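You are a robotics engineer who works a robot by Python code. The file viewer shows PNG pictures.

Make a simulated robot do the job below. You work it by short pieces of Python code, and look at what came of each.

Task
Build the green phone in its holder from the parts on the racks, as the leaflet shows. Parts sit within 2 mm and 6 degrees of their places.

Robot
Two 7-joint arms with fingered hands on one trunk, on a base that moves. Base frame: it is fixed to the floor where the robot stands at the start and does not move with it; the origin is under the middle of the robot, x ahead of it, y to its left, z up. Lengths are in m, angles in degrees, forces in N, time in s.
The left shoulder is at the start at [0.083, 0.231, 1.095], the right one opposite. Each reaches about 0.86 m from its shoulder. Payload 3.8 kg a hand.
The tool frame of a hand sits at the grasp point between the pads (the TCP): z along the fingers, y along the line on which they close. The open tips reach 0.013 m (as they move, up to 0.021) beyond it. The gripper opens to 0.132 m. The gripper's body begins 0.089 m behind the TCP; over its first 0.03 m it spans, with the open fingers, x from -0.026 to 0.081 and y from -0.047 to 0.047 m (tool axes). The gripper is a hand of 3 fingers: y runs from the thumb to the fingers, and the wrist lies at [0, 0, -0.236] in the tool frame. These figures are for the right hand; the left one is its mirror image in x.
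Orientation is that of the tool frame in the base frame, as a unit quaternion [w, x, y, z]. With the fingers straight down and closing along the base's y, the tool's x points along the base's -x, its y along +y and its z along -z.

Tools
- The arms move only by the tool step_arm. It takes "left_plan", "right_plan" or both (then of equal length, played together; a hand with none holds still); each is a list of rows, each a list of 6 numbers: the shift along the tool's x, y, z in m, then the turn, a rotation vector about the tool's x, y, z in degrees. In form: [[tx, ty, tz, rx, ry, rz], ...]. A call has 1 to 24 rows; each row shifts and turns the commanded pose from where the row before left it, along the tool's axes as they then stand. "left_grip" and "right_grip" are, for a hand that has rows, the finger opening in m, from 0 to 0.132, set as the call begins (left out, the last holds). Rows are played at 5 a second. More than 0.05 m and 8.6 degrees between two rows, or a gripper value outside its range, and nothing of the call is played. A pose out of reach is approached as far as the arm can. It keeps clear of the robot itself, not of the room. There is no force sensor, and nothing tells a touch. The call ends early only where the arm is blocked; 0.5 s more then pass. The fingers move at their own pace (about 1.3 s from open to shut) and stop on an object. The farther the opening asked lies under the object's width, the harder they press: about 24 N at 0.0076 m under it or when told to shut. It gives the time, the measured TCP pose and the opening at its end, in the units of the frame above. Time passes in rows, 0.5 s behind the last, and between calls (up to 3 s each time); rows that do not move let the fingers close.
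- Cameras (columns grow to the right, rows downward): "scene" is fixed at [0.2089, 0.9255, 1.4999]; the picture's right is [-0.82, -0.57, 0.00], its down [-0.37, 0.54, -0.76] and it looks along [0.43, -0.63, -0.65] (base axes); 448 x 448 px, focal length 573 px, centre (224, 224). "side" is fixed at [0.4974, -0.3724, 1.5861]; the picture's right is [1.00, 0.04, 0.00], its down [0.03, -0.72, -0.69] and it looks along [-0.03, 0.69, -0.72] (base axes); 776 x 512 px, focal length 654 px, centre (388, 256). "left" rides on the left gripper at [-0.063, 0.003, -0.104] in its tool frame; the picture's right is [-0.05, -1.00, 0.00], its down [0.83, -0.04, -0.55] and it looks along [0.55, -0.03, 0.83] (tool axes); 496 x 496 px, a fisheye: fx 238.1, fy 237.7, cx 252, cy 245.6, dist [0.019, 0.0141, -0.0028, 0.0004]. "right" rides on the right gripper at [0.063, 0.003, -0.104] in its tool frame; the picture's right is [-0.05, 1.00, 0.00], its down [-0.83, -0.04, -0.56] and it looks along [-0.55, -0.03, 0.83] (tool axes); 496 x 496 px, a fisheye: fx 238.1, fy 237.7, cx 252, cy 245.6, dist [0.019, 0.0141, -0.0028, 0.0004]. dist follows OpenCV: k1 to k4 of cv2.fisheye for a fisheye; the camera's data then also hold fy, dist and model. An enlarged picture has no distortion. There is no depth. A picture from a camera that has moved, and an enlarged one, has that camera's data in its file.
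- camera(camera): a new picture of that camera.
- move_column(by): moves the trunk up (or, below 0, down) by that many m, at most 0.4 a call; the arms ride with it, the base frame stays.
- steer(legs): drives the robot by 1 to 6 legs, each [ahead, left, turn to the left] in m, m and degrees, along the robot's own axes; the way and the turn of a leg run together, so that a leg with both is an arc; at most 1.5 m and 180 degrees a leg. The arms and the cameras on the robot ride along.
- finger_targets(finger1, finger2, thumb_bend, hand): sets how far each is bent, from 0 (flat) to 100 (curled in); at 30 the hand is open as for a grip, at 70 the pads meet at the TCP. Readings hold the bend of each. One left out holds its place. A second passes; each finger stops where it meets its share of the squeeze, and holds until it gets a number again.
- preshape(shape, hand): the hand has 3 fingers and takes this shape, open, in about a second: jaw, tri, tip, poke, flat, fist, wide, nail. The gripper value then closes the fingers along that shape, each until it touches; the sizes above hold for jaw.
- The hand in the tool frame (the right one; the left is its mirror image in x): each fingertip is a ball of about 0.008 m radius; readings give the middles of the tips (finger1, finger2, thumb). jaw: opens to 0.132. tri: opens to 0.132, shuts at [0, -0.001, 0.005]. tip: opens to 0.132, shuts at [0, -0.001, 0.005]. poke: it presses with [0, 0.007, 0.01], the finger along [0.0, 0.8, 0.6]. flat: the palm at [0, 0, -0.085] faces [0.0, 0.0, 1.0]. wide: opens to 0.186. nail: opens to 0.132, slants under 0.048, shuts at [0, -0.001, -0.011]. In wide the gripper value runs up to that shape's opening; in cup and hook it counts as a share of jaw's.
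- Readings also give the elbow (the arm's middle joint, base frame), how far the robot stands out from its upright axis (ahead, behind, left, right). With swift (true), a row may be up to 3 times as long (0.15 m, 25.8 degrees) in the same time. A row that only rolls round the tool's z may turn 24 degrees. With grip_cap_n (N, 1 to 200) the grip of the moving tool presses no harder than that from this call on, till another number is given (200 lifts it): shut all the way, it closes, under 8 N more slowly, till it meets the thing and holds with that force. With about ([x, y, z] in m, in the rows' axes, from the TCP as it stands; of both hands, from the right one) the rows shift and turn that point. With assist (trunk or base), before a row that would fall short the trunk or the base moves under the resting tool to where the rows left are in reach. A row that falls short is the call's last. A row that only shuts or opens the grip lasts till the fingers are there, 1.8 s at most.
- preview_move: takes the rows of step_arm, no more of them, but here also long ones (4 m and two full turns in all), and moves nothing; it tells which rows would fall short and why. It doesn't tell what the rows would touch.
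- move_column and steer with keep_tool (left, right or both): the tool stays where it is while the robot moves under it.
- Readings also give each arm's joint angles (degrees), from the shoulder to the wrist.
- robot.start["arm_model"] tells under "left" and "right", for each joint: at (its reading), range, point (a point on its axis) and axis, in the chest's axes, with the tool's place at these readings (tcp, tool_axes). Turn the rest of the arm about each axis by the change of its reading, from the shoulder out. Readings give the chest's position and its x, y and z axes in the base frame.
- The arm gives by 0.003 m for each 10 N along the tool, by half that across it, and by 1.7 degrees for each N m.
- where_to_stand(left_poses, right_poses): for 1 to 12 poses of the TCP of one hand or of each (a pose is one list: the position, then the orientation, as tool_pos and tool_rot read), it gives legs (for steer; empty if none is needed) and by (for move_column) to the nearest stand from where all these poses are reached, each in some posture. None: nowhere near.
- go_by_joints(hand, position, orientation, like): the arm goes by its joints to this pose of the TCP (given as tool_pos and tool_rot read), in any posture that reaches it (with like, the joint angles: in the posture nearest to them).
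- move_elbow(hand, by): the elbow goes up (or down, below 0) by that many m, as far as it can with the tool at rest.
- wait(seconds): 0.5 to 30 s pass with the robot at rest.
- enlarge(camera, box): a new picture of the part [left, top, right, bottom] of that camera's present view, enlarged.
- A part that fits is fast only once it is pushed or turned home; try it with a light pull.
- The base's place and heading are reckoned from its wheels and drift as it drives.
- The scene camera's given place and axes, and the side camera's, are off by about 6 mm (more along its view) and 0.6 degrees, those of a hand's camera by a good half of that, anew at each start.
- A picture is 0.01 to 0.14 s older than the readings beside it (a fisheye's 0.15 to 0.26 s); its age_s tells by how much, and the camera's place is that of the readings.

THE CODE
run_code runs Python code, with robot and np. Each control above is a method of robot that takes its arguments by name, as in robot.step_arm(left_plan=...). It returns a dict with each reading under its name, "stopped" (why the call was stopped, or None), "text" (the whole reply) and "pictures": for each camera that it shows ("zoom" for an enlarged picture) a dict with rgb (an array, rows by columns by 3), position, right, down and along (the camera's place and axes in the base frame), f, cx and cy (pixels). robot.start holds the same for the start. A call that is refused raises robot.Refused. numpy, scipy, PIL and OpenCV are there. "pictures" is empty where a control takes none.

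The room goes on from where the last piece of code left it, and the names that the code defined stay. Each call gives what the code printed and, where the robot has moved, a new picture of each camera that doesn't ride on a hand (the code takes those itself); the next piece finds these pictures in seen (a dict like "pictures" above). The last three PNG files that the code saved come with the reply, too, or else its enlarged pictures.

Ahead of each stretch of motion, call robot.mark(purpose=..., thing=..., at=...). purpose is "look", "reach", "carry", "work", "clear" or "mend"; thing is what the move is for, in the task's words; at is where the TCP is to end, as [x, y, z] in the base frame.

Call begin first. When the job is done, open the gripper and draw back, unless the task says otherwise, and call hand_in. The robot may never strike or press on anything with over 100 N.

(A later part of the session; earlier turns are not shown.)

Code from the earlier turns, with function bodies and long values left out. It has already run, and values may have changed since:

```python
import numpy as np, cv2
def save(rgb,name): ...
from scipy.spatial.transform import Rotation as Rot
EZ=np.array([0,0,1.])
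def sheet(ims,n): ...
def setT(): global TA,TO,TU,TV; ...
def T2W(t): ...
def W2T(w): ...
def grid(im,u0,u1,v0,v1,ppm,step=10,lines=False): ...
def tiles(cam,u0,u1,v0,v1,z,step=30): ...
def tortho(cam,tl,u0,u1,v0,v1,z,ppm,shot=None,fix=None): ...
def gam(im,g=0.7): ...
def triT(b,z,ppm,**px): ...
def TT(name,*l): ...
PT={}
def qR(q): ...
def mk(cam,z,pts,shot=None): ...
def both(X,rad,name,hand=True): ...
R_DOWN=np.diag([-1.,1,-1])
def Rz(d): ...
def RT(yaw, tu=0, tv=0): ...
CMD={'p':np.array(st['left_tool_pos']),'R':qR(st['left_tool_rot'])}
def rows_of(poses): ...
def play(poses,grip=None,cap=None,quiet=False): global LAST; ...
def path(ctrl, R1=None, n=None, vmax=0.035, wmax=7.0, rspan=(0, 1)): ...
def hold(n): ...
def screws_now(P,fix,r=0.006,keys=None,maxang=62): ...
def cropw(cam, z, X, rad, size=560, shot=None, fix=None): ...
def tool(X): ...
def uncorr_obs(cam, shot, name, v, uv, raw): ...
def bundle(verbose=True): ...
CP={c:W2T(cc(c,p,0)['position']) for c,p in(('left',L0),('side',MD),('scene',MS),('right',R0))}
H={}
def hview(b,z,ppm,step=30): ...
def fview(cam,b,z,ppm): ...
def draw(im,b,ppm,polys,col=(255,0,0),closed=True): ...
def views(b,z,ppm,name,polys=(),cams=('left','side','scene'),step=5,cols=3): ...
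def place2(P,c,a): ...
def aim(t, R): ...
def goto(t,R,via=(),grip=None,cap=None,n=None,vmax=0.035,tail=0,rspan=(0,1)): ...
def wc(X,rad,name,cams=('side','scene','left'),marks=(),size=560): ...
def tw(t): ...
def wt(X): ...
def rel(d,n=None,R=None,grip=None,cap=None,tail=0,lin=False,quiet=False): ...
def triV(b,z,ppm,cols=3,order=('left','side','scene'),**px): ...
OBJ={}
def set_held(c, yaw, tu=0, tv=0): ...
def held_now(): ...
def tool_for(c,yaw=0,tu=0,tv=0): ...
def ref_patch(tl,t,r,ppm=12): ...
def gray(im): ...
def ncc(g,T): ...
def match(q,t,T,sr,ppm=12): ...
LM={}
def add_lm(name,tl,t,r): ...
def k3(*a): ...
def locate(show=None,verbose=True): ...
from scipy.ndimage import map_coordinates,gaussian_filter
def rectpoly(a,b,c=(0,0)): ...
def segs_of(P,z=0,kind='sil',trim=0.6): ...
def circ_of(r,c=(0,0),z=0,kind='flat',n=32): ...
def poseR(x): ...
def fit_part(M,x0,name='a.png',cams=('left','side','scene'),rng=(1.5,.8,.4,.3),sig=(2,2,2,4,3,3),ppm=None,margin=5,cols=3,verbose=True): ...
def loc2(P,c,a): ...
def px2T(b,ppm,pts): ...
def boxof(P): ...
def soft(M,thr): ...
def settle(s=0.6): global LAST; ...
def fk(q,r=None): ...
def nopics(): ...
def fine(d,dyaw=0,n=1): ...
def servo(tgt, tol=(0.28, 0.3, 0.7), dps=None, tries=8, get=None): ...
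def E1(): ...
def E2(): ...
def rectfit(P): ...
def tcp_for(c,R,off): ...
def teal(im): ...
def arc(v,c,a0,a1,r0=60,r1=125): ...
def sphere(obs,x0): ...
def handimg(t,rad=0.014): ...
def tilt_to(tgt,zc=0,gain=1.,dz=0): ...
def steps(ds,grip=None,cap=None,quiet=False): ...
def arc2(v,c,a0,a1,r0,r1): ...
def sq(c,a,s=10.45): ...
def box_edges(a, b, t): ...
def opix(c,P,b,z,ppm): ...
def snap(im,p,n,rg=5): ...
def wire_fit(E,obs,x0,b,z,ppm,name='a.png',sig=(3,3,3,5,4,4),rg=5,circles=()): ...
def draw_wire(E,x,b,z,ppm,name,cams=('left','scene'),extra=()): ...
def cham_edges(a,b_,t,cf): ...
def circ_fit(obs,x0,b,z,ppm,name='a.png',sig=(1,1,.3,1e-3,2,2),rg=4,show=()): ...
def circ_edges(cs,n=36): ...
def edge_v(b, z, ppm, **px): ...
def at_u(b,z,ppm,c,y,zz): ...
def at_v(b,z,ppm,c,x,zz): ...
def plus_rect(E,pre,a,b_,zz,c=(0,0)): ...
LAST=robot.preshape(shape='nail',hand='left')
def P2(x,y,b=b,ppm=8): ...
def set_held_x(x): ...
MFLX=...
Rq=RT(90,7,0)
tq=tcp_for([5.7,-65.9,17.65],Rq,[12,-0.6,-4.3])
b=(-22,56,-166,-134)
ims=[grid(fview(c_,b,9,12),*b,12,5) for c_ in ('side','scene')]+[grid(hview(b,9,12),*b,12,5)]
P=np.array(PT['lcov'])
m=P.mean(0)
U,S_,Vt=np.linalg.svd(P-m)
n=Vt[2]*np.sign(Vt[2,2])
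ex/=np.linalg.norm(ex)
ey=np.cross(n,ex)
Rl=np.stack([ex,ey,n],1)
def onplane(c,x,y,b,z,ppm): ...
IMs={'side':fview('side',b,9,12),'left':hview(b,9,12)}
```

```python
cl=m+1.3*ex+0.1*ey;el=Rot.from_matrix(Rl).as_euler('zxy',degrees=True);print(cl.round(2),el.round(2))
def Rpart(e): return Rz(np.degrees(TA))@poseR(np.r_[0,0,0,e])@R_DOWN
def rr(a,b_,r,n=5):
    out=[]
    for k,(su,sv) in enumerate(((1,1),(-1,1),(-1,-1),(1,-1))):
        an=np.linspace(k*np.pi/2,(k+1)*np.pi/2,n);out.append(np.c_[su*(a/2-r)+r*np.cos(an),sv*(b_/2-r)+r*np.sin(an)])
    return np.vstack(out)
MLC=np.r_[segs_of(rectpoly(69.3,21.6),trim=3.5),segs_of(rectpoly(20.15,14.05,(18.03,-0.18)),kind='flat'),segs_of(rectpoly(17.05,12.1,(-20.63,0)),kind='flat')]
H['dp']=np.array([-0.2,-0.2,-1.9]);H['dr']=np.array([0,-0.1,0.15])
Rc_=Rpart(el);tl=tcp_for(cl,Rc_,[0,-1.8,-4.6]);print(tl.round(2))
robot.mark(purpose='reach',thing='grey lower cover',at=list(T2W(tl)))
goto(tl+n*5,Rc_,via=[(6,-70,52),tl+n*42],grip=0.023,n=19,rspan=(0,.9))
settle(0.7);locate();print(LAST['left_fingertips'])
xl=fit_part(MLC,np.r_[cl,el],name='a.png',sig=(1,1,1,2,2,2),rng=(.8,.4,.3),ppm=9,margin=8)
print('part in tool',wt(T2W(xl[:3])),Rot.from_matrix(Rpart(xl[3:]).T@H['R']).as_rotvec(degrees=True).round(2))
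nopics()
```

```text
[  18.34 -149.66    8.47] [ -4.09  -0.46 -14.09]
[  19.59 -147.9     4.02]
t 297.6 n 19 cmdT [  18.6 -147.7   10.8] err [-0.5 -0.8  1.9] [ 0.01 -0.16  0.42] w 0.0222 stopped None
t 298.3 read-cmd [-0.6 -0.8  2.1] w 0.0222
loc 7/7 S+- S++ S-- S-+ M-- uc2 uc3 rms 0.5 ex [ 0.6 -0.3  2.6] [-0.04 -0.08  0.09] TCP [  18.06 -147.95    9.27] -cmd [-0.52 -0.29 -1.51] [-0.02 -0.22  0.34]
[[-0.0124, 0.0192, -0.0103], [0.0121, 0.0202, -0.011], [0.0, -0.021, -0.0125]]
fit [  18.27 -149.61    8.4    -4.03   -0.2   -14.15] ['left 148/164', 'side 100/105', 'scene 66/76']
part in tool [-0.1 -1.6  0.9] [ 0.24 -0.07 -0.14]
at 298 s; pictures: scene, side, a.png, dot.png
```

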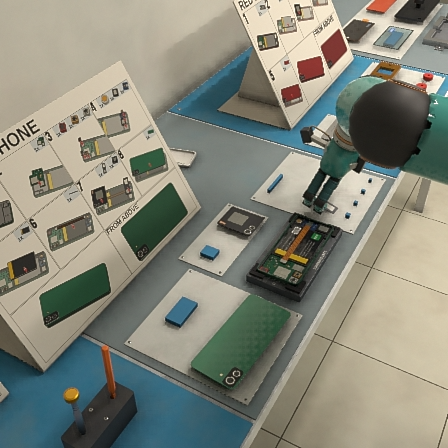

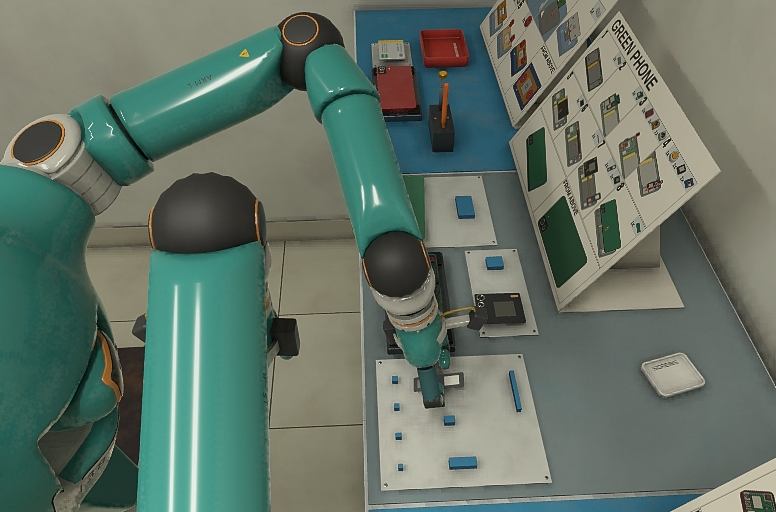

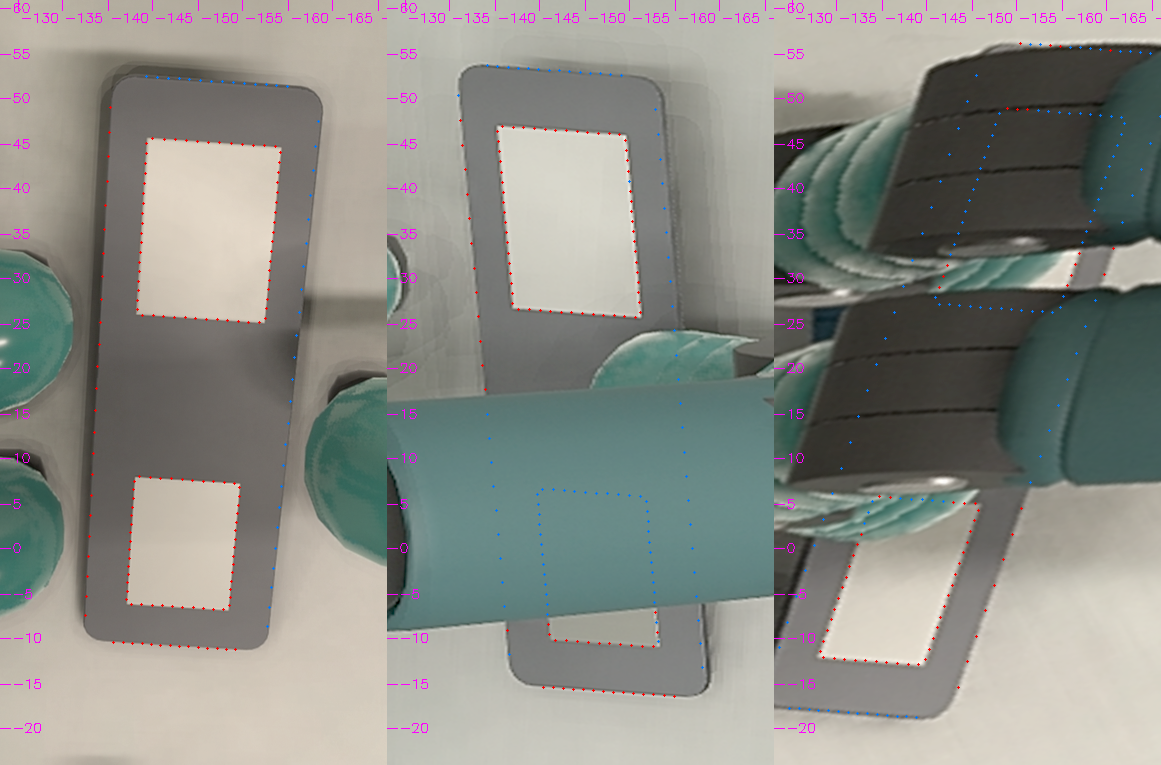

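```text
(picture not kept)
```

```python
rel(-n*5.5+[-0.2,0,0.3],n=3,quiet=True);settle(0.7);locate()
pt_=wt(T2W(xl[:3]));print('part in tool',pt_)
if -5.9<pt_[2]<-4.1:
    play(hold(1),grip=0.0,cap=5);settle(0.5);locate();print(LAST['left_fingertips'])
x2=fit_part(MLC,xl,name='a.png',sig=(1,1,1,2,2,2),rng=(1.2,.6,.4,.3),ppm=9,margin=8);print(wt(T2W(x2[:3])))
nopics()
```

```text
t 299.9 read-cmd [ 0.   1.  -0.1] w 0.0222
loc 7/7 S+- S++ S-- S-+ M-- uc2 uc3 rms 0.3 ex [0.4 0.1 2.8] [ 0.05 -0.1   0.08] TCP [  19.28 -147.39    3.88] -cmd [-0.43  0.31 -1.86] [-0.02 -0.21  0.34]
part in tool [-0.3 -2.2 -4.6]
t 301.0 n 1 cmdT [  19.7 -147.7    5.7] err [0.  1.  0.1] [ 0.01 -0.16  0.42] w 0.0142 stopped None
t 301.5 read-cmd [-0.1  1.   0.2] w 0.0142
loc 7/7 S+- S++ S-- S-+ M-- uc2 uc3 rms 0.4 ex [0.4 0.1 2.8] [ 0.05 -0.1   0.07] TCP [  19.24 -147.38    4.16] -cmd [-0.47  0.33 -1.58] [-0.02 -0.22  0.35]
[[-0.0112, 0.0146, -0.01], [0.0124, 0.0149, -0.01], [-0.0001, -0.0176, -0.012]]
fit [  17.83 -149.36    8.28   -3.87   -0.11  -13.7 ] ['left 141/155', 'side 100/104', 'scene 67/77']
[ 0.2 -2.  -4.3]
at 302 s; pictures: scene, side, a.png, dot.png
```

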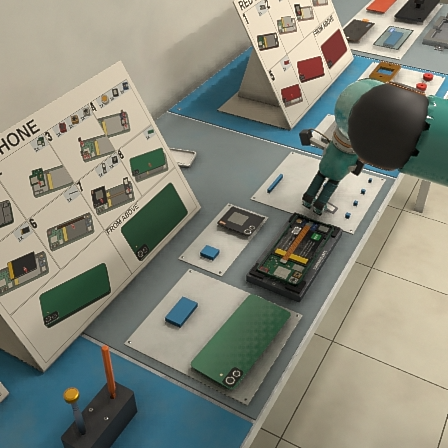

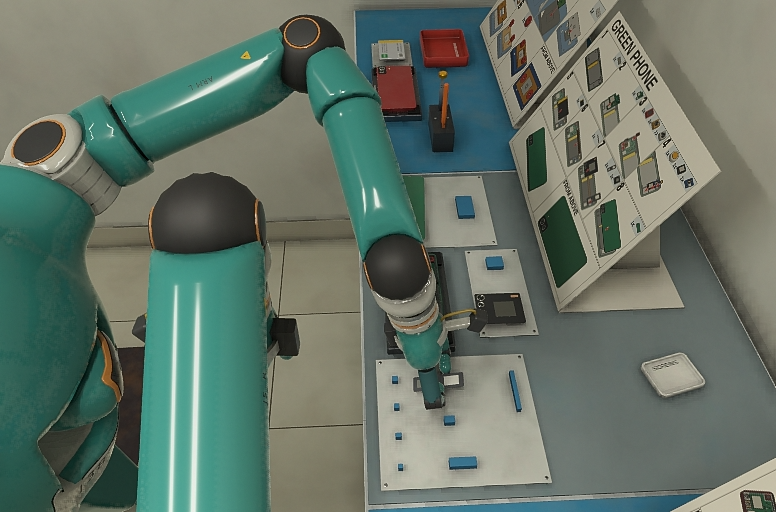

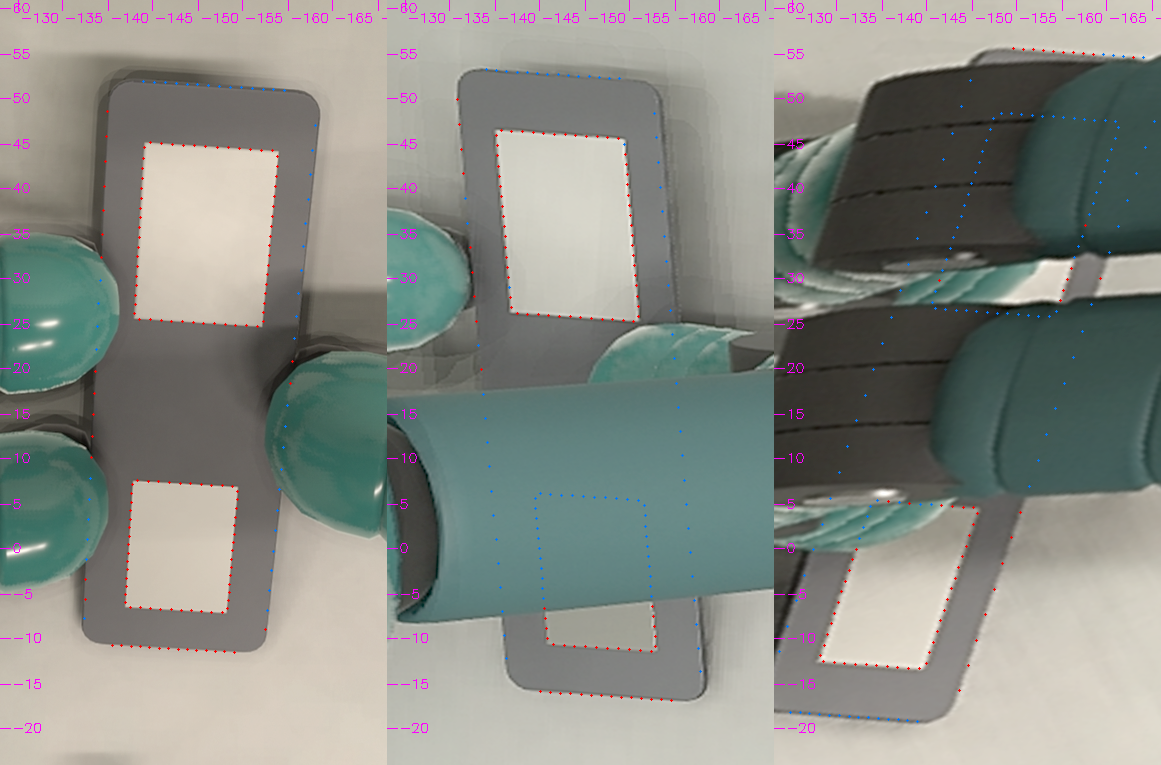

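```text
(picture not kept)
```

```python
set_held_x(x2)
def edge_prof(c,b,z,ppm,axis,pos,half=3):
    # mean profile of an orthophoto across an edge; axis 'u': profile along u at v=pos
    im=(hview(b,z,ppm) if c=='left' else fview(c,b,z,ppm)).astype(np.float32)
    pr=im.mean(1) if axis=='u' else im.mean(0);g=np.linalg.norm(np.gradient(gaussian_filter(pr,(1,0)),axis=0),axis=1)
    from scipy.signal import find_peaks
    k,_=find_peaks(g,height=max(g.max()*.2,1.5));x=(b[1] if axis=='u' else b[3])-(k+.5)/ppm
    return [(round(float(a),2),int(g[j])) for a,j in zip(x,k)]
def rim_report(vs=(-66,60),cams=('side','scene')):
    for v_ in vs:
        for c_ in cams:
            print('v',v_,c_,'-u',edge_prof(c_,(-39,-31,v_-3,v_+3),19.25,20,'u',0),'+u',edge_prof(c_,(31,39,v_-3,v_+3),19.25,20,'u',0))
    for c_ in cams:print(c_,'-v',edge_prof(c_,(-12,0,-85,-76),19.25,20,'v',0),'+v',edge_prof(c_,(-12,0,76,85),19.25,20,'v',0))
rim_report()
Rl2=poseR(x2);m=x2[:3];n=Rl2[:,2];Rl=Rl2
b=(-22,56,-166,-134);IMs={'side':fview('side',b,9,12),'left':hview(b,9,12)}
def mp(c_,x,y): return opix(c_,(np.array([x,y,0])@Rl.T+m)[None],b,9,12)[0]
for c_,x,y,nn in [('left',-26,-10.9,(1,.1)),('left',24,-10.9,(1,.1)),('left',-34.65,0,(0,1)),('side',34.65,0,(0,1)),('side',24,10.8,(1,0)),('side',-30,10.8,(1,0))]:
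    p=snap(IMs[c_],mp(c_,x,y),np.array(nn)/np.linalg.norm(nn),8);print(c_,onplane(c_,*p,b,9,12).round(2))
nopics()
```

```text
held at [ 0.22 -2.04 -4.32]
v -66 side -u [(-34.83, 1), (-35.48, 4), (-36.08, 2), (-36.73, 1), (-36.98, 1), (-37.17, 1), (-37.38, 1)] +u [(37.17, 7), (36.77, 5), (36.12, 1), (33.23, 1), (32.58, 6), (32.08, 8)]
v -66 scene -u [(-32.08, 2), (-32.73, 5), (-33.12, 9), (-34.83, 8), (-36.62, 9), (-38.77, 4)] +u [(36.92, 13), (35.02, 9), (34.48, 5), (32.17, 6)]
v 60 side -u [] +u [(37.12, 6), (36.83, 19), (35.02, 11), (34.62, 6), (32.62, 5), (31.93, 11), (31.48, 5)]
v 60 scene -u [(-31.07, 5), (-31.62, 8), (-32.58, 4), (-33.08, 14), (-33.42, 4), (-34.83, 4), (-35.27, 3), (-36.62, 4)] +u [(37.83, 2), (36.48, 3), (35.02, 14), (34.33, 7), (32.52, 4), (32.12, 12)]
side -v [(-76.28, 3)] +v []
scene -v [(-77.08, 6), (-77.88, 6), (-78.83, 2), (-79.42, 7), (-81.58, 9)] +v [(81.12, 10), (79.28, 10), (78.78, 15), (77.83, 19)]
left [-26.01 -11.03   0.  ]
left [ 23.99 -11.18   0.  ]
left [-34.52   0.01  -0.  ]
side [34.69 -0.   -0.  ]
side [24.01 10.72 -0.  ]
side [-30.01  10.97   0.  ]
at 302 s; pictures: dot.png
```

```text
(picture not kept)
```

```python
MLC=np.r_[segs_of(rectpoly(69.2,21.95,(0.08,-0.12)),trim=3.5),segs_of(rectpoly(20.15,14.05,(18.03,-0.18)),kind='flat'),segs_of(rectpoly(17.05,12.1,(-20.63,0)),kind='flat')]
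H['dp']=np.array([-0.2,0.1,-2.0]);H['dr']=np.array([0.08,-0.12,0.15])
t,R=tool_for([1.0,-67.6,24.0],0.0,0,-3);print(t.round(2))
robot.mark(purpose='carry',thing='grey lower cover',at=list(T2W(t-[1,0,3])))
goto(t,R,via=[W2T(H['p'])+n*42,(t[0]+2,t[1]-4,48)],n=9,rspan=(.15,.9))
settle(0.7);locate();print(LAST['left_fingertips'])
c,e=held_now();print(c.round(2),e.round(2))
xl=fit_part(MLC,np.r_[c,e],name='a.png',sig=(1,1,1,2,2,2),rng=(1.0,.6,.4,.3),ppm=9,margin=8)
nopics()
```

```text
[  1.49 -65.58  19.69]
t 303.6 n 9 cmdT [  1.7 -65.7  21.7] err [ 3.3  1.  -0.6] [0.1  0.1  0.19] w 0.0141 stopped None
t 304.3 read-cmd [ 3.5  1.  -0.3] w 0.0141
loc 8/8 B-- M+- S+- S-- M-- uc0 uc1 uc2 rms 0.6 ex [-0.  -0.3  1.9] [ 0.01 -0.14  0.02] TCP [  3.12 -64.6   19.24] -cmd [ 1.43  1.09 -2.45] [ 0.18 -0.13  0.17]
[[-0.0112, 0.0146, -0.01], [0.0124, 0.0149, -0.01], [-0.0001, -0.0176, -0.012]]
[  2.63 -66.62  23.54] [ 0.02  0.11 -3.01]
fit [  2.67 -66.62  23.55  -0.08   0.51  -3.06] ['left 151/162', 'side 108/129', 'scene 51/65']
at 304 s; pictures: scene, side, a.png, dot.png
```

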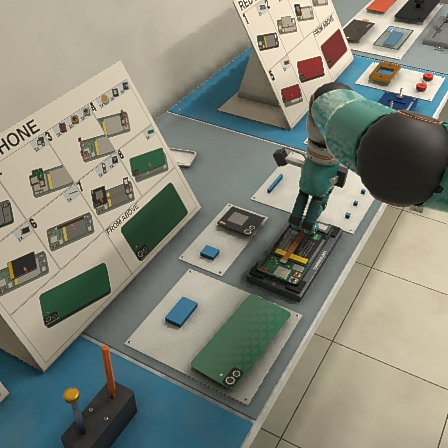

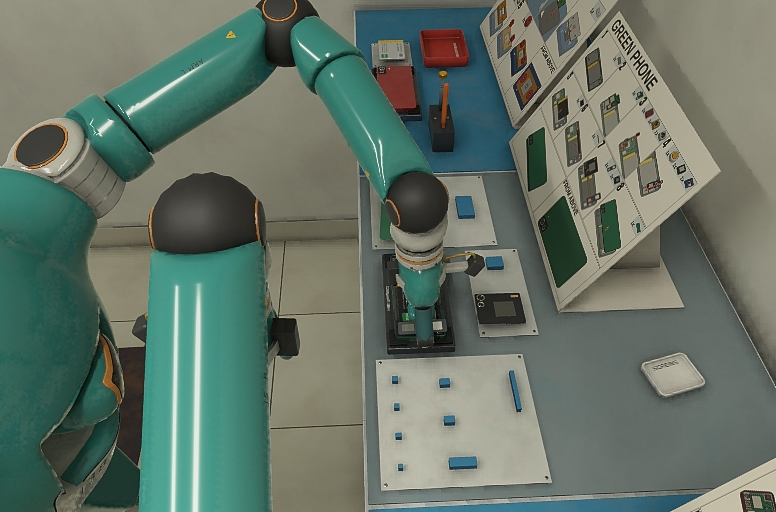

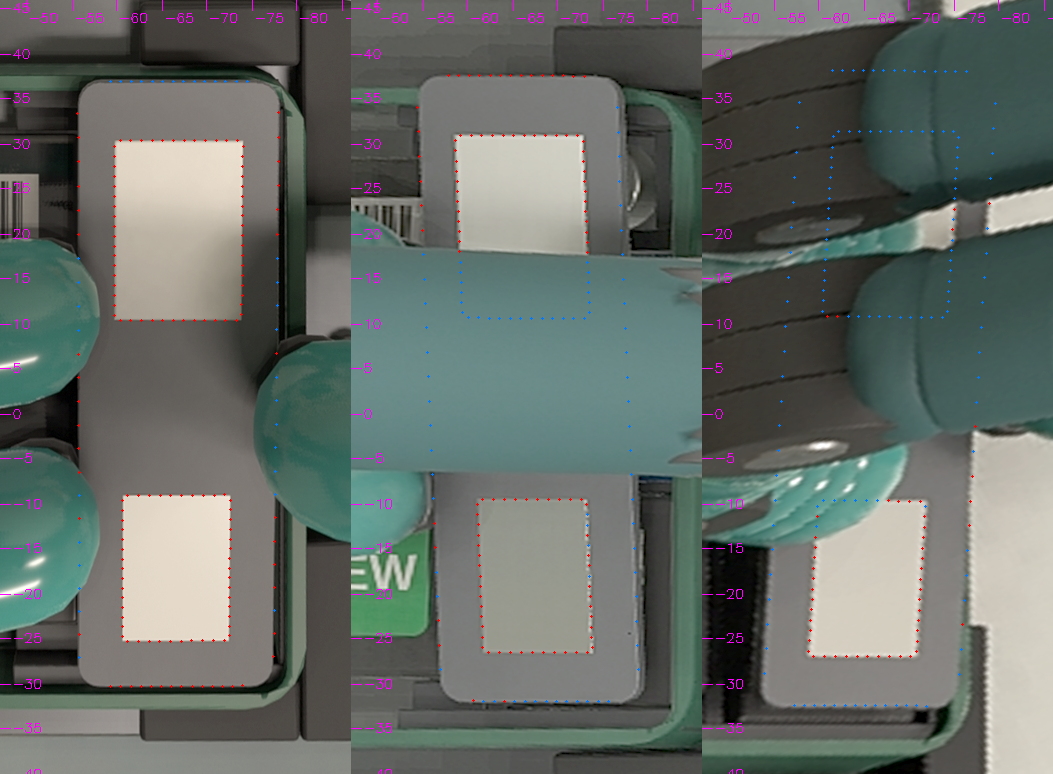

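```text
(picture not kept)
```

```python
set_held_x(xl)
steps([(0,-0.3,-1.6),(-0.3,-0.2,-1.4),(-1.0,0,0),(-0.9,0,0)],quiet=True);settle(0.7);locate()
c,e=held_now();print(c.round(2),e.round(2))
xl=fit_part(MLC,np.r_[c,e],name='a.png',sig=(1,1,1,2,2,2),rng=(1.0,.6,.4,.3),ppm=10,margin=6)
rim_report(vs=(-45,),cams=('scene',))
nopics()
```

```text
held at [ 0.19 -2.04 -4.33]
t 306.2 read-cmd [ 1.2 -0.4  0.1] w 0.0141
loc 6/6 B-- S+- S-- M-- uc0 uc1 rms 0.4 ex [ 0.2 -0.3  1.9] [-0.08 -0.02  0.03] TCP [  0.35 -66.28  16.35] -cmd [ 0.86 -0.1  -2.35] [ 0.17 -0.09  0.16]
[ -0.1  -68.3   20.66] [-0.1   0.5  -3.02]
fit [ -0.14 -68.27  20.63  -0.02   0.23  -2.67] ['left 150/160', 'side 121/126', 'scene 49/62']
v -45 scene -u [(-33.58, 4), (-34.77, 17), (-36.52, 7)] +u [(35.02, 12), (34.52, 2), (32.23, 2), (31.12, 3)]
scene -v [(-80.42, 2), (-81.67, 10)] +v [(81.12, 10), (79.28, 9), (78.78, 14), (77.78, 18)]
at 306 s; pictures: scene, side, a.png, dot.png
```

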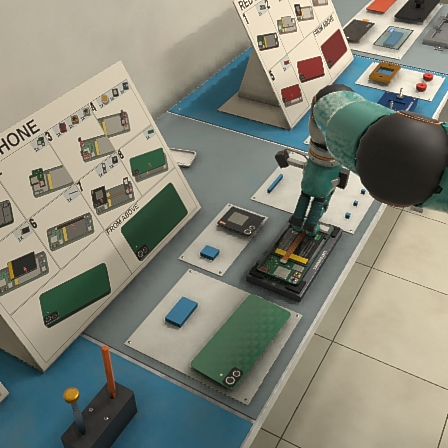

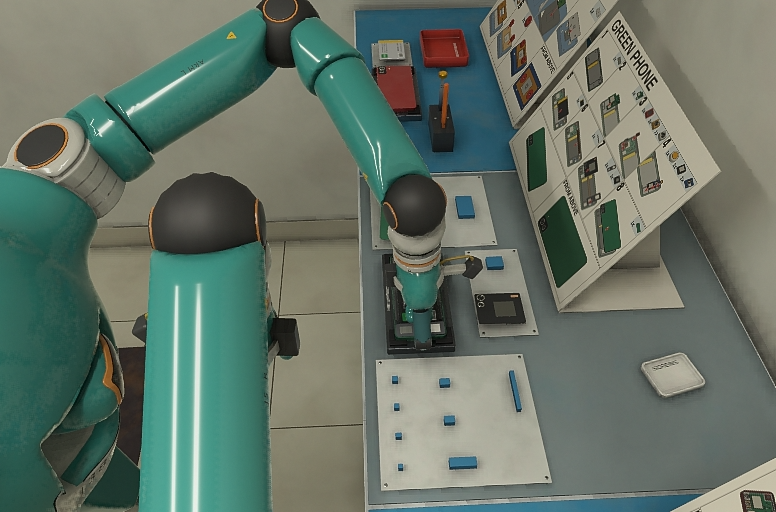

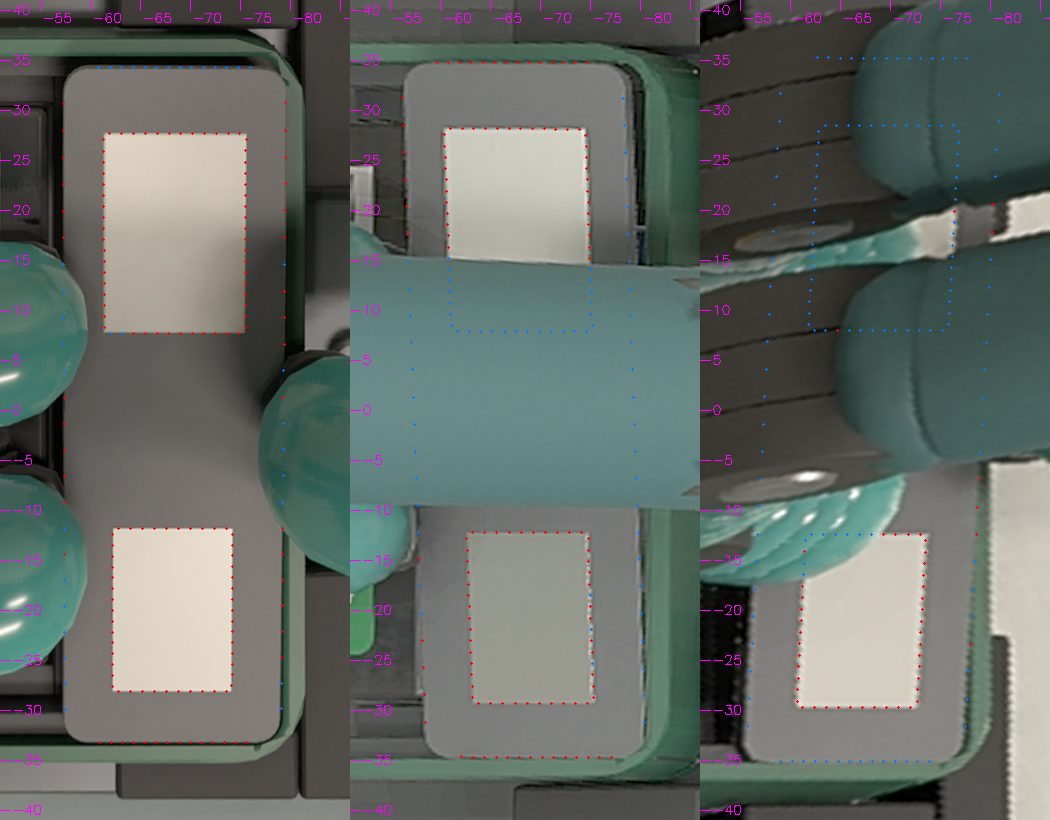

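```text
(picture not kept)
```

```python
robot.mark(purpose='clear',thing='grey lower cover',at=list(H['p']))
play(hold(2),grip=0.022);settle(0.5);locate();OBJ.clear()
xl=fit_part(MLC,[-0.1,-68.2,18.9,0,0,0],name='a.png',sig=(1,1,1,2,4,3),rng=(1.2,.6,.4,.3),ppm=10,margin=6)
nopics()
```

```text
t 307.4 n 2 cmdT [ -0.5 -66.2  18.7] err [ 1.2 -0.4 -0.1] [ 0.22 -0.12  0.19] w 0.0218 stopped None
t 307.9 read-cmd [ 1.2 -0.4  0. ] w 0.022
loc 6/6 B-- S+- S-- M-- uc0 uc1 rms 0.4 ex [ 0.2 -0.4  1.9] [-0.09 -0.02  0.02] TCP [  0.35 -66.29  16.24] -cmd [ 0.86 -0.11 -2.46] [ 0.18 -0.09  0.16]
fit [ -0.06 -68.21  19.     0.08   0.17   0.02] ['left 160/172', 'side 105/115', 'scene 68/75']
at 308 s; pictures: scene, side, a.png, dot.png
```

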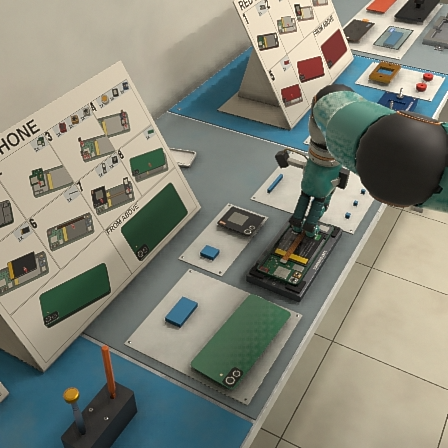

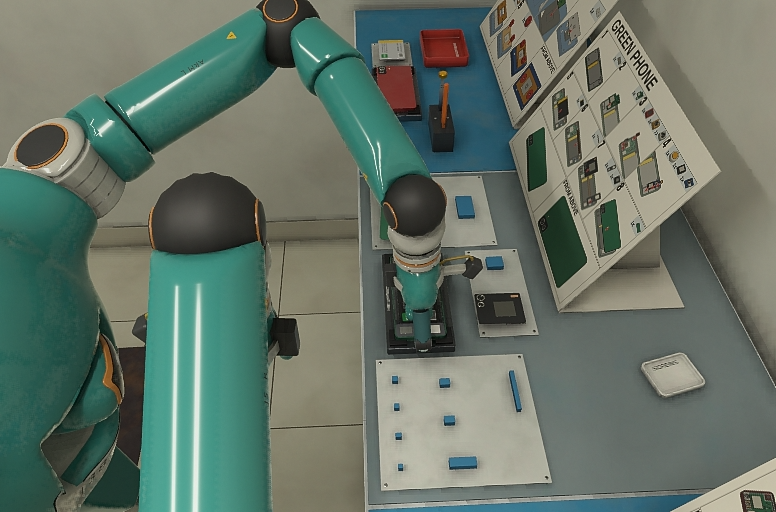

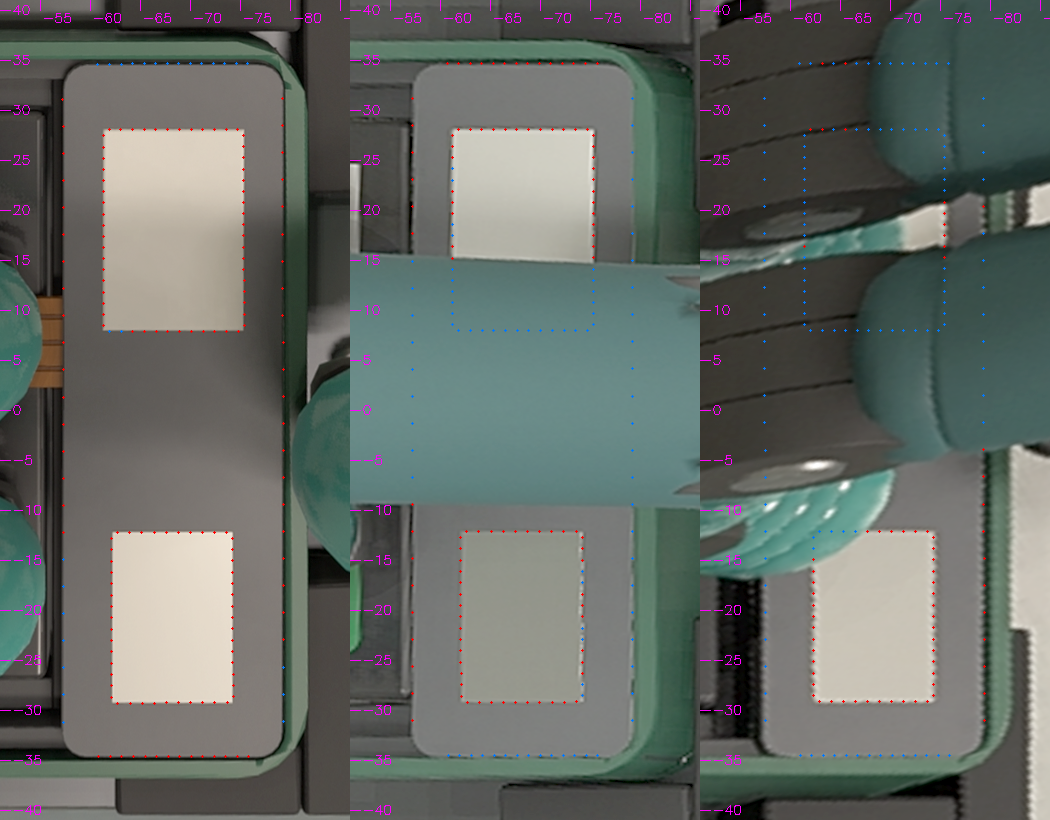

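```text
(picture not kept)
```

```python
H['dp']=np.array([0.5,0.1,-2.2]);H['dr']=np.array([0.15,-0.1,0.15])
Rq=RT(0);tq=tcp_for([0,-68.3,19.0],Rq,[0,-1.2,-3.2]);print(tq.round(2))
robot.mark(purpose='work',thing='grey lower cover',at=list(T2W(tq)))
p,Rc=aim(tq,Rq);p0=CMD['p'].copy()
ps=[(p0+EZ*0.002,CMD['R']),(p+EZ*0.003,Rc),(p+EZ*0.002,Rc)]+[(p+EZ*d*1e-3,Rc) for d in (0.3,-1.5,-3.3,-5.0,-5.0)]
play(ps,grip=0.006)
print(LAST['left_fingertips'])
robot.mark(purpose='clear',thing='grey lower cover',at=list(p+EZ*0.02))
steps([(0,0,4),(0,0,6),(3,1,10)],quiet=True);settle(0.6);locate()
xl2=fit_part(MLC,xl,name='a.png',sig=(1,1,1,2,4,3),rng=(1.2,.6,.4,.3),ppm=10,margin=6)
rim_report(vs=(-45,),cams=('scene',))
b=(82,162,-62,10)
views(b,8.65,9,'b.png',cams=('side','scene'),cols=2,step=10)
nopics()
```

```text
[ -0.  -67.1  15.8]
t 310.0 n 8 cmdT [ -0.5 -67.2  13. ] err [1.3 0.8 4. ] [-0.17 -0.56  0.05] w 0.0058 stopped None
[[-0.012, 0.0097, -0.0109], [0.0118, 0.0105, -0.0107], [0.0003, -0.0112, -0.0118]]
t 311.6 read-cmd [ 0.1 -0.4 -2. ] w 0.006
loc 9/9 B-- M+- S+- S-- H- M-- uc0 uc1 uc2 rms 0.5 ex [ 0.8 -0.1  2.2] [ 0.01 -0.03  0.04] TCP [  2.17 -66.24  30.2 ] -cmd [-0.33 -0.04 -2.8 ] [-0.09 -0.31  0.2 ]
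fit [  0.04 -68.09  19.03   0.2    0.17   0.1 ] ['left 126/135', 'side 98/103', 'scene 70/83']
v -45 scene -u [(-33.77, 4), (-34.83, 16), (-36.62, 7)] +u [(34.98, 13), (34.52, 4), (32.12, 3), (31.12, 3)]
scene -v [(-78.42, 1), (-79.03, 3), (-79.58, 2), (-81.67, 3)] +v [(81.12, 14), (79.28, 6), (78.78, 15), (77.78, 22)]
at 312 s; pictures: scene, side, a.png, b.png, dot.png
```

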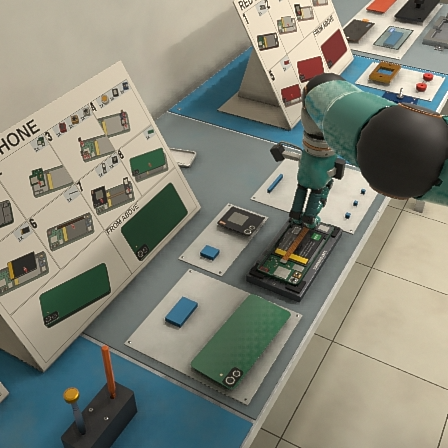

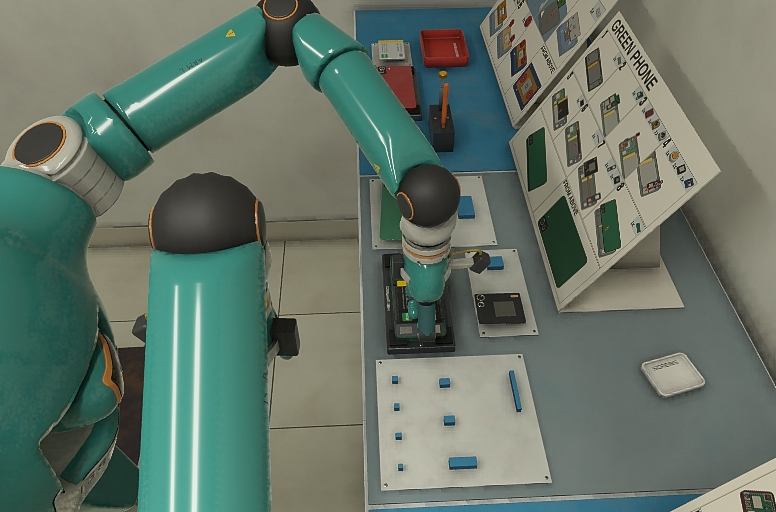

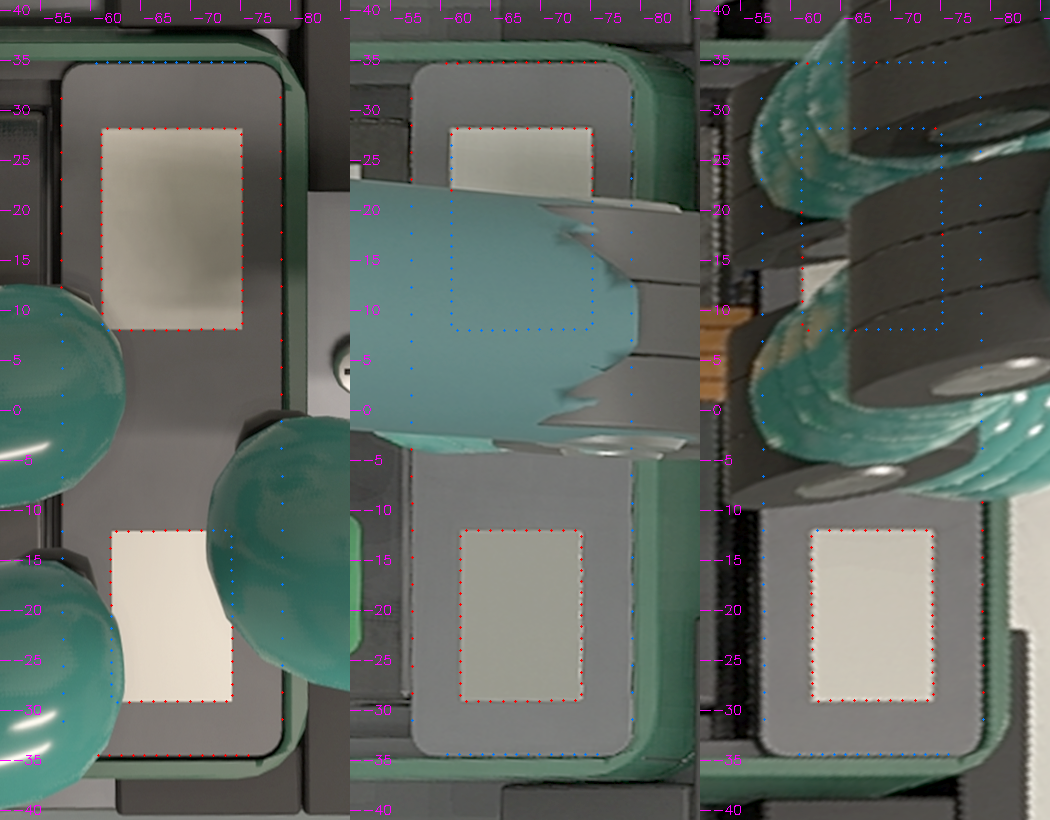

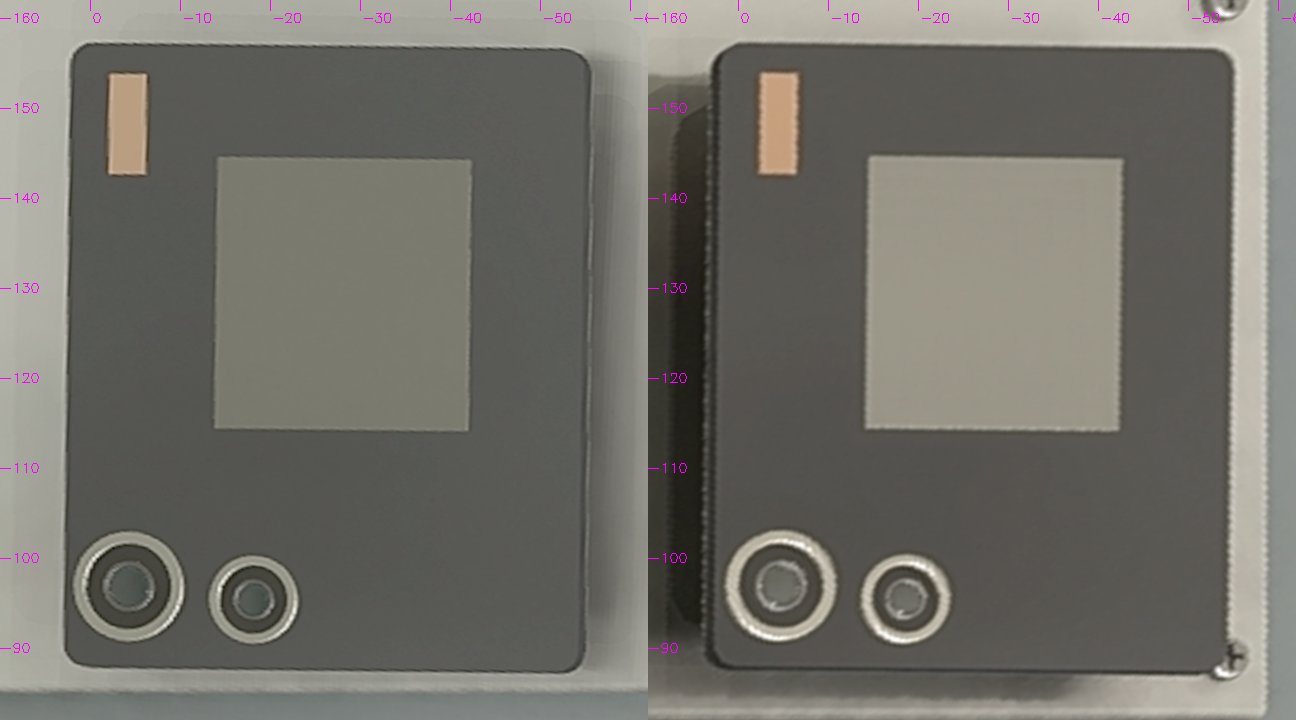

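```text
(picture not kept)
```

```python
def Q(x,y,b=b,ppm=9): return np.array([b[1]-(y+.5)/ppm,b[3]-(x+.5)/ppm])
c0=np.array([122.4,-26.1]);a0=-0.6
for k,(x,y) in {'g++':(217,156),'g+-':(472,159),'g--':(469,431),'g-+':(214,428),'o++':(109,72),'o--':(147,175),'L1':(129,586),'L2':(253.5,599.5)}.items():print(k,loc2(Q(x,y)[None],c0,a0).round(2))
im=fview('side',b,8.65,9);im2=fview('scene',b,8.65,9)
for I,x,y,nn in [(im,200,45,(0,1)),(im,500,48,(0,1)),(im,70,200,(1,0)),(im,66,480,(1,0)),(im2,300,47,(0,1)),(im2,1234-648,150,(1,0)),(im2,1229-648,560,(1,0)),(im,300,669,(0,1))]:
    p=snap(I,np.array([x,y],float),np.array(nn,float),5);print(loc2(Q(*p)[None],c0,a0).round(2))
nopics()
```

```text
g++ [[22.08 12.17]]
g+- [[ 22.05 -16.17]]
g-- [[ -8.18 -16.15]]
g-+ [[-8.14 12.18]]
o++ [[31.29 24.26]]
o-- [[19.89 19.92]]
L1 [[-25.79  21.44]]
L2 [[-27.15   7.59]]
[[34.54 14.18]]
[[ 34.44 -19.15]]
[[17.02 28.64]]
[[-14.09  28.65]]
[[34.6   3.07]]
[[ 23.18 -28.74]]
[[-22.38 -28.72]]
[[-35.01   2.34]]
at 312 s; pictures: dot.png
```

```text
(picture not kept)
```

```python
cu=np.array([122.3,-26.14,8.65]);au=-0.6
MUC=np.r_[segs_of(rectpoly(69.3,57.38),trim=3.5),segs_of(rectpoly(30.22,28.34,(7.05,-1.95)),kind='flat'),segs_of(rectpoly(11.4,4.34,(25.69,22.13)),kind='flat')]
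H['dp']=np.array([0.2,0.2,-2.0]);H['dr']=np.array([0.0,-0.15,0.15])
Ru=RT(au);tu_=tcp_for(cu,Ru,[0,-1.8,-3.7]);print(tu_.round(2))
robot.mark(purpose='reach',thing='black upper cover',at=list(T2W(tu_)))
goto(tu_+[0,0,7],Ru,via=[(12,-62,58),(tu_[0]-4,tu_[1],58)],grip=0.054,n=10)
settle(0.7);locate();print(LAST['left_fingertips'])
xu=fit_part(MUC,np.r_[cu,au,0,0],name='a.png',sig=(1,1,.3,2,.3,.3),rng=(.8,.4,.3),ppm=8,margin=7)
print('part in tool',wt(T2W(xu[:3])))
nopics()
```

```text
[122.32 -24.34   4.95]
t 313.9 n 10 cmdT [122.1 -24.5  14. ] err [1.7 0.4 1.6] [0.12 0.08 0.31] w 0.0538 stopped None
t 314.6 read-cmd [1.5 0.5 1.8] w 0.0538
loc 11/11 B-+ M++ M-+ S+- S++ H- M-- uc0 uc1 uc2 uc3 rms 0.5 ex [-0.  -0.4  0.9] [ 0.12 -0.09  0.11] TCP [123.47 -24.44  12.19] -cmd [ 1.35  0.1  -1.76] [ 0.18 -0.08  0.24]
[[-0.0124, 0.0347, -0.0067], [0.0115, 0.0348, -0.0057], [-0.0002, -0.0365, -0.0084]]
fit [122.23 -26.18   8.76  -0.7    0.12  -0.03] ['left 156/194', 'side 77/82', 'scene 71/91']
part in tool [ 1.2 -1.8  3.4]
at 315 s; pictures: scene, side, a.png, dot.png
```

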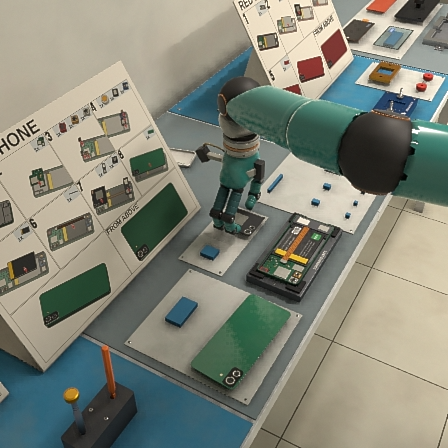

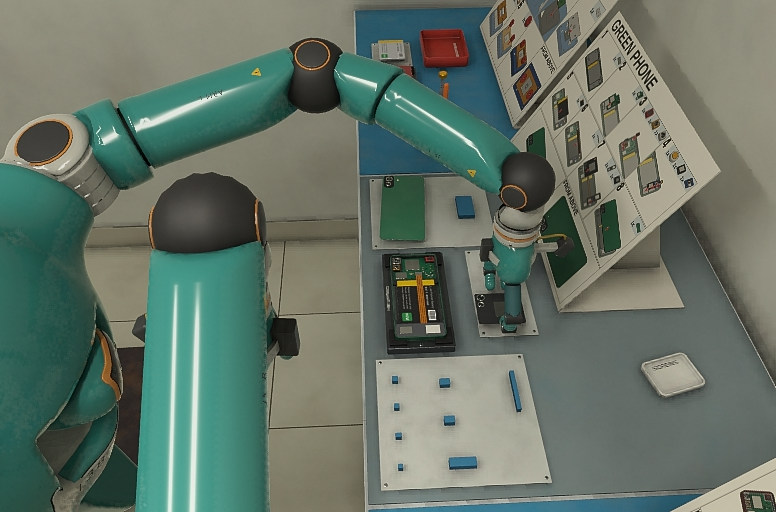

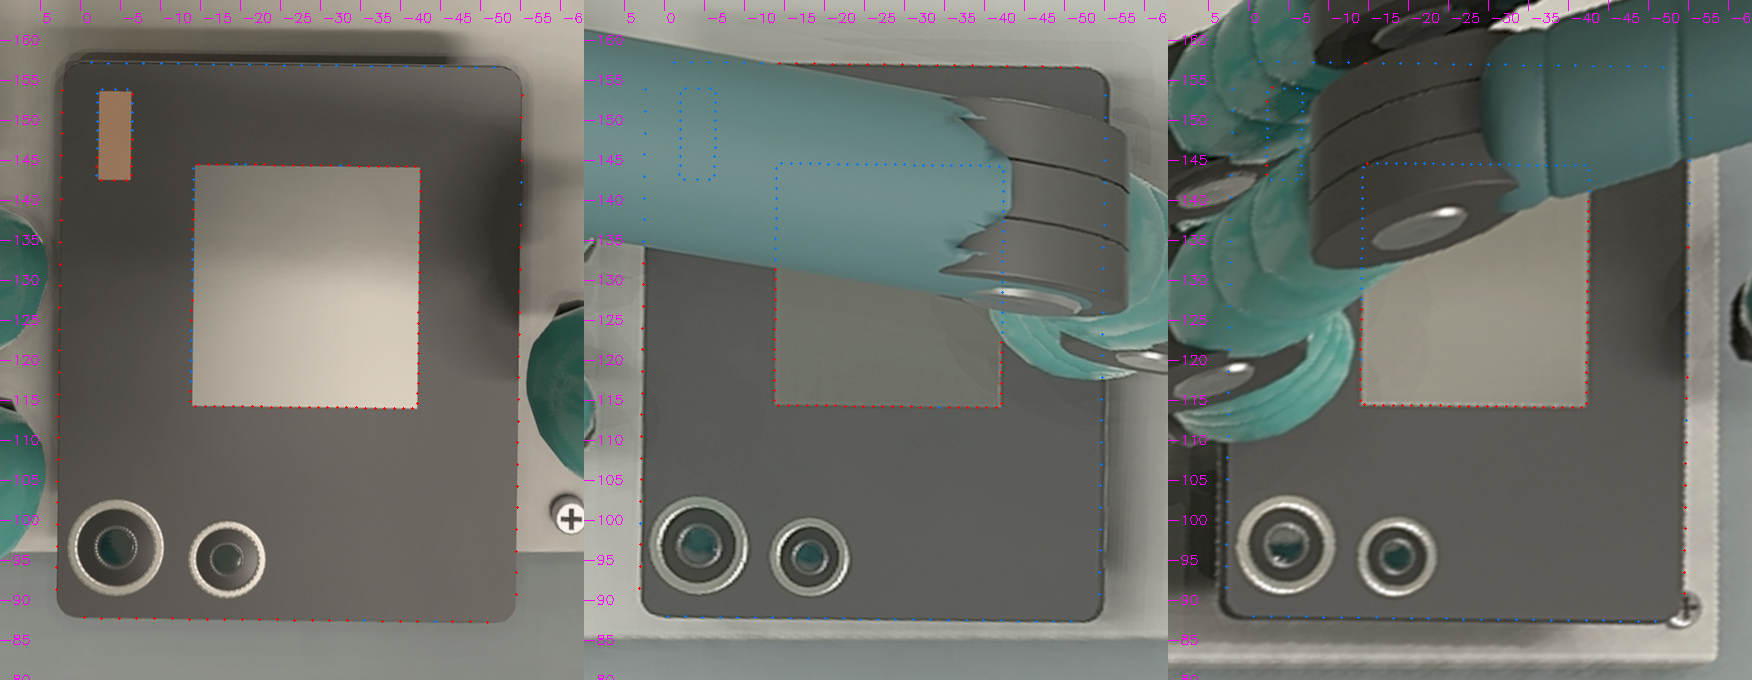

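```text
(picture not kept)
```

```python
cu=np.array([122.27,-26.16,8.68])
rel((-0.5,-0.2,-7.1),n=4,quiet=True);settle(0.7);locate()
pt_=wt(T2W(cu));print('part in tool',pt_)
if -4.9<pt_[2]<-3.3:
    for k in ('uc0','uc1','uc2','uc3'):LM.pop(k,None)
    play(hold(1),grip=0.0,cap=5);settle(0.5);locate();print(LAST['left_fingertips'])
x2=fit_part(MUC,xu,name='a.png',sig=(1,1,1,2,2,2),rng=(1.2,.6,.4,.3),ppm=8,margin=7);print(wt(T2W(x2[:3])))
nopics()
```

```text
t 316.4 read-cmd [0.5 1.2 1.2] w 0.0538
loc 6/7 B-+ M++ M-+ S++ M-- uc3 rms 1.0 ex [ 1.5 -1.5  1.8] [ 0.01 -0.06  0.  ] TCP [121.7  -23.72   4.81] -cmd [ 0.08  1.02 -2.04] [ 0.17 -0.1   0.23]
part in tool [-0.6 -2.4 -3.9]
t 317.1 n 1 cmdT [121.6 -24.7   6.9] err [0.5 1.2 1.3] [0.12 0.08 0.31] w 0.0442 stopped None
t 317.9 read-cmd [0.5 1.2 1.3] w 0.0442
loc 5/5 B-+ M++ M-+ S++ M-- rms 0.3 ex [ 1.3 -1.6  1.8] [ 0.04 -0.03  0.01] TCP [121.79 -23.65   4.86] -cmd [ 0.17  1.09 -1.99] [ 0.14 -0.13  0.23]
[[-0.012, 0.0326, -0.0084], [0.0119, 0.0337, -0.0084], [0.0007, -0.0227, -0.0116]]
fit [122.1  -25.54   9.18  -1.59   1.45  -0.16] ['left 83/93', 'side 44/47', 'scene 38/46']
[-0.3 -1.9 -4.3]
at 319 s; pictures: scene, side, a.png, dot.png
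```

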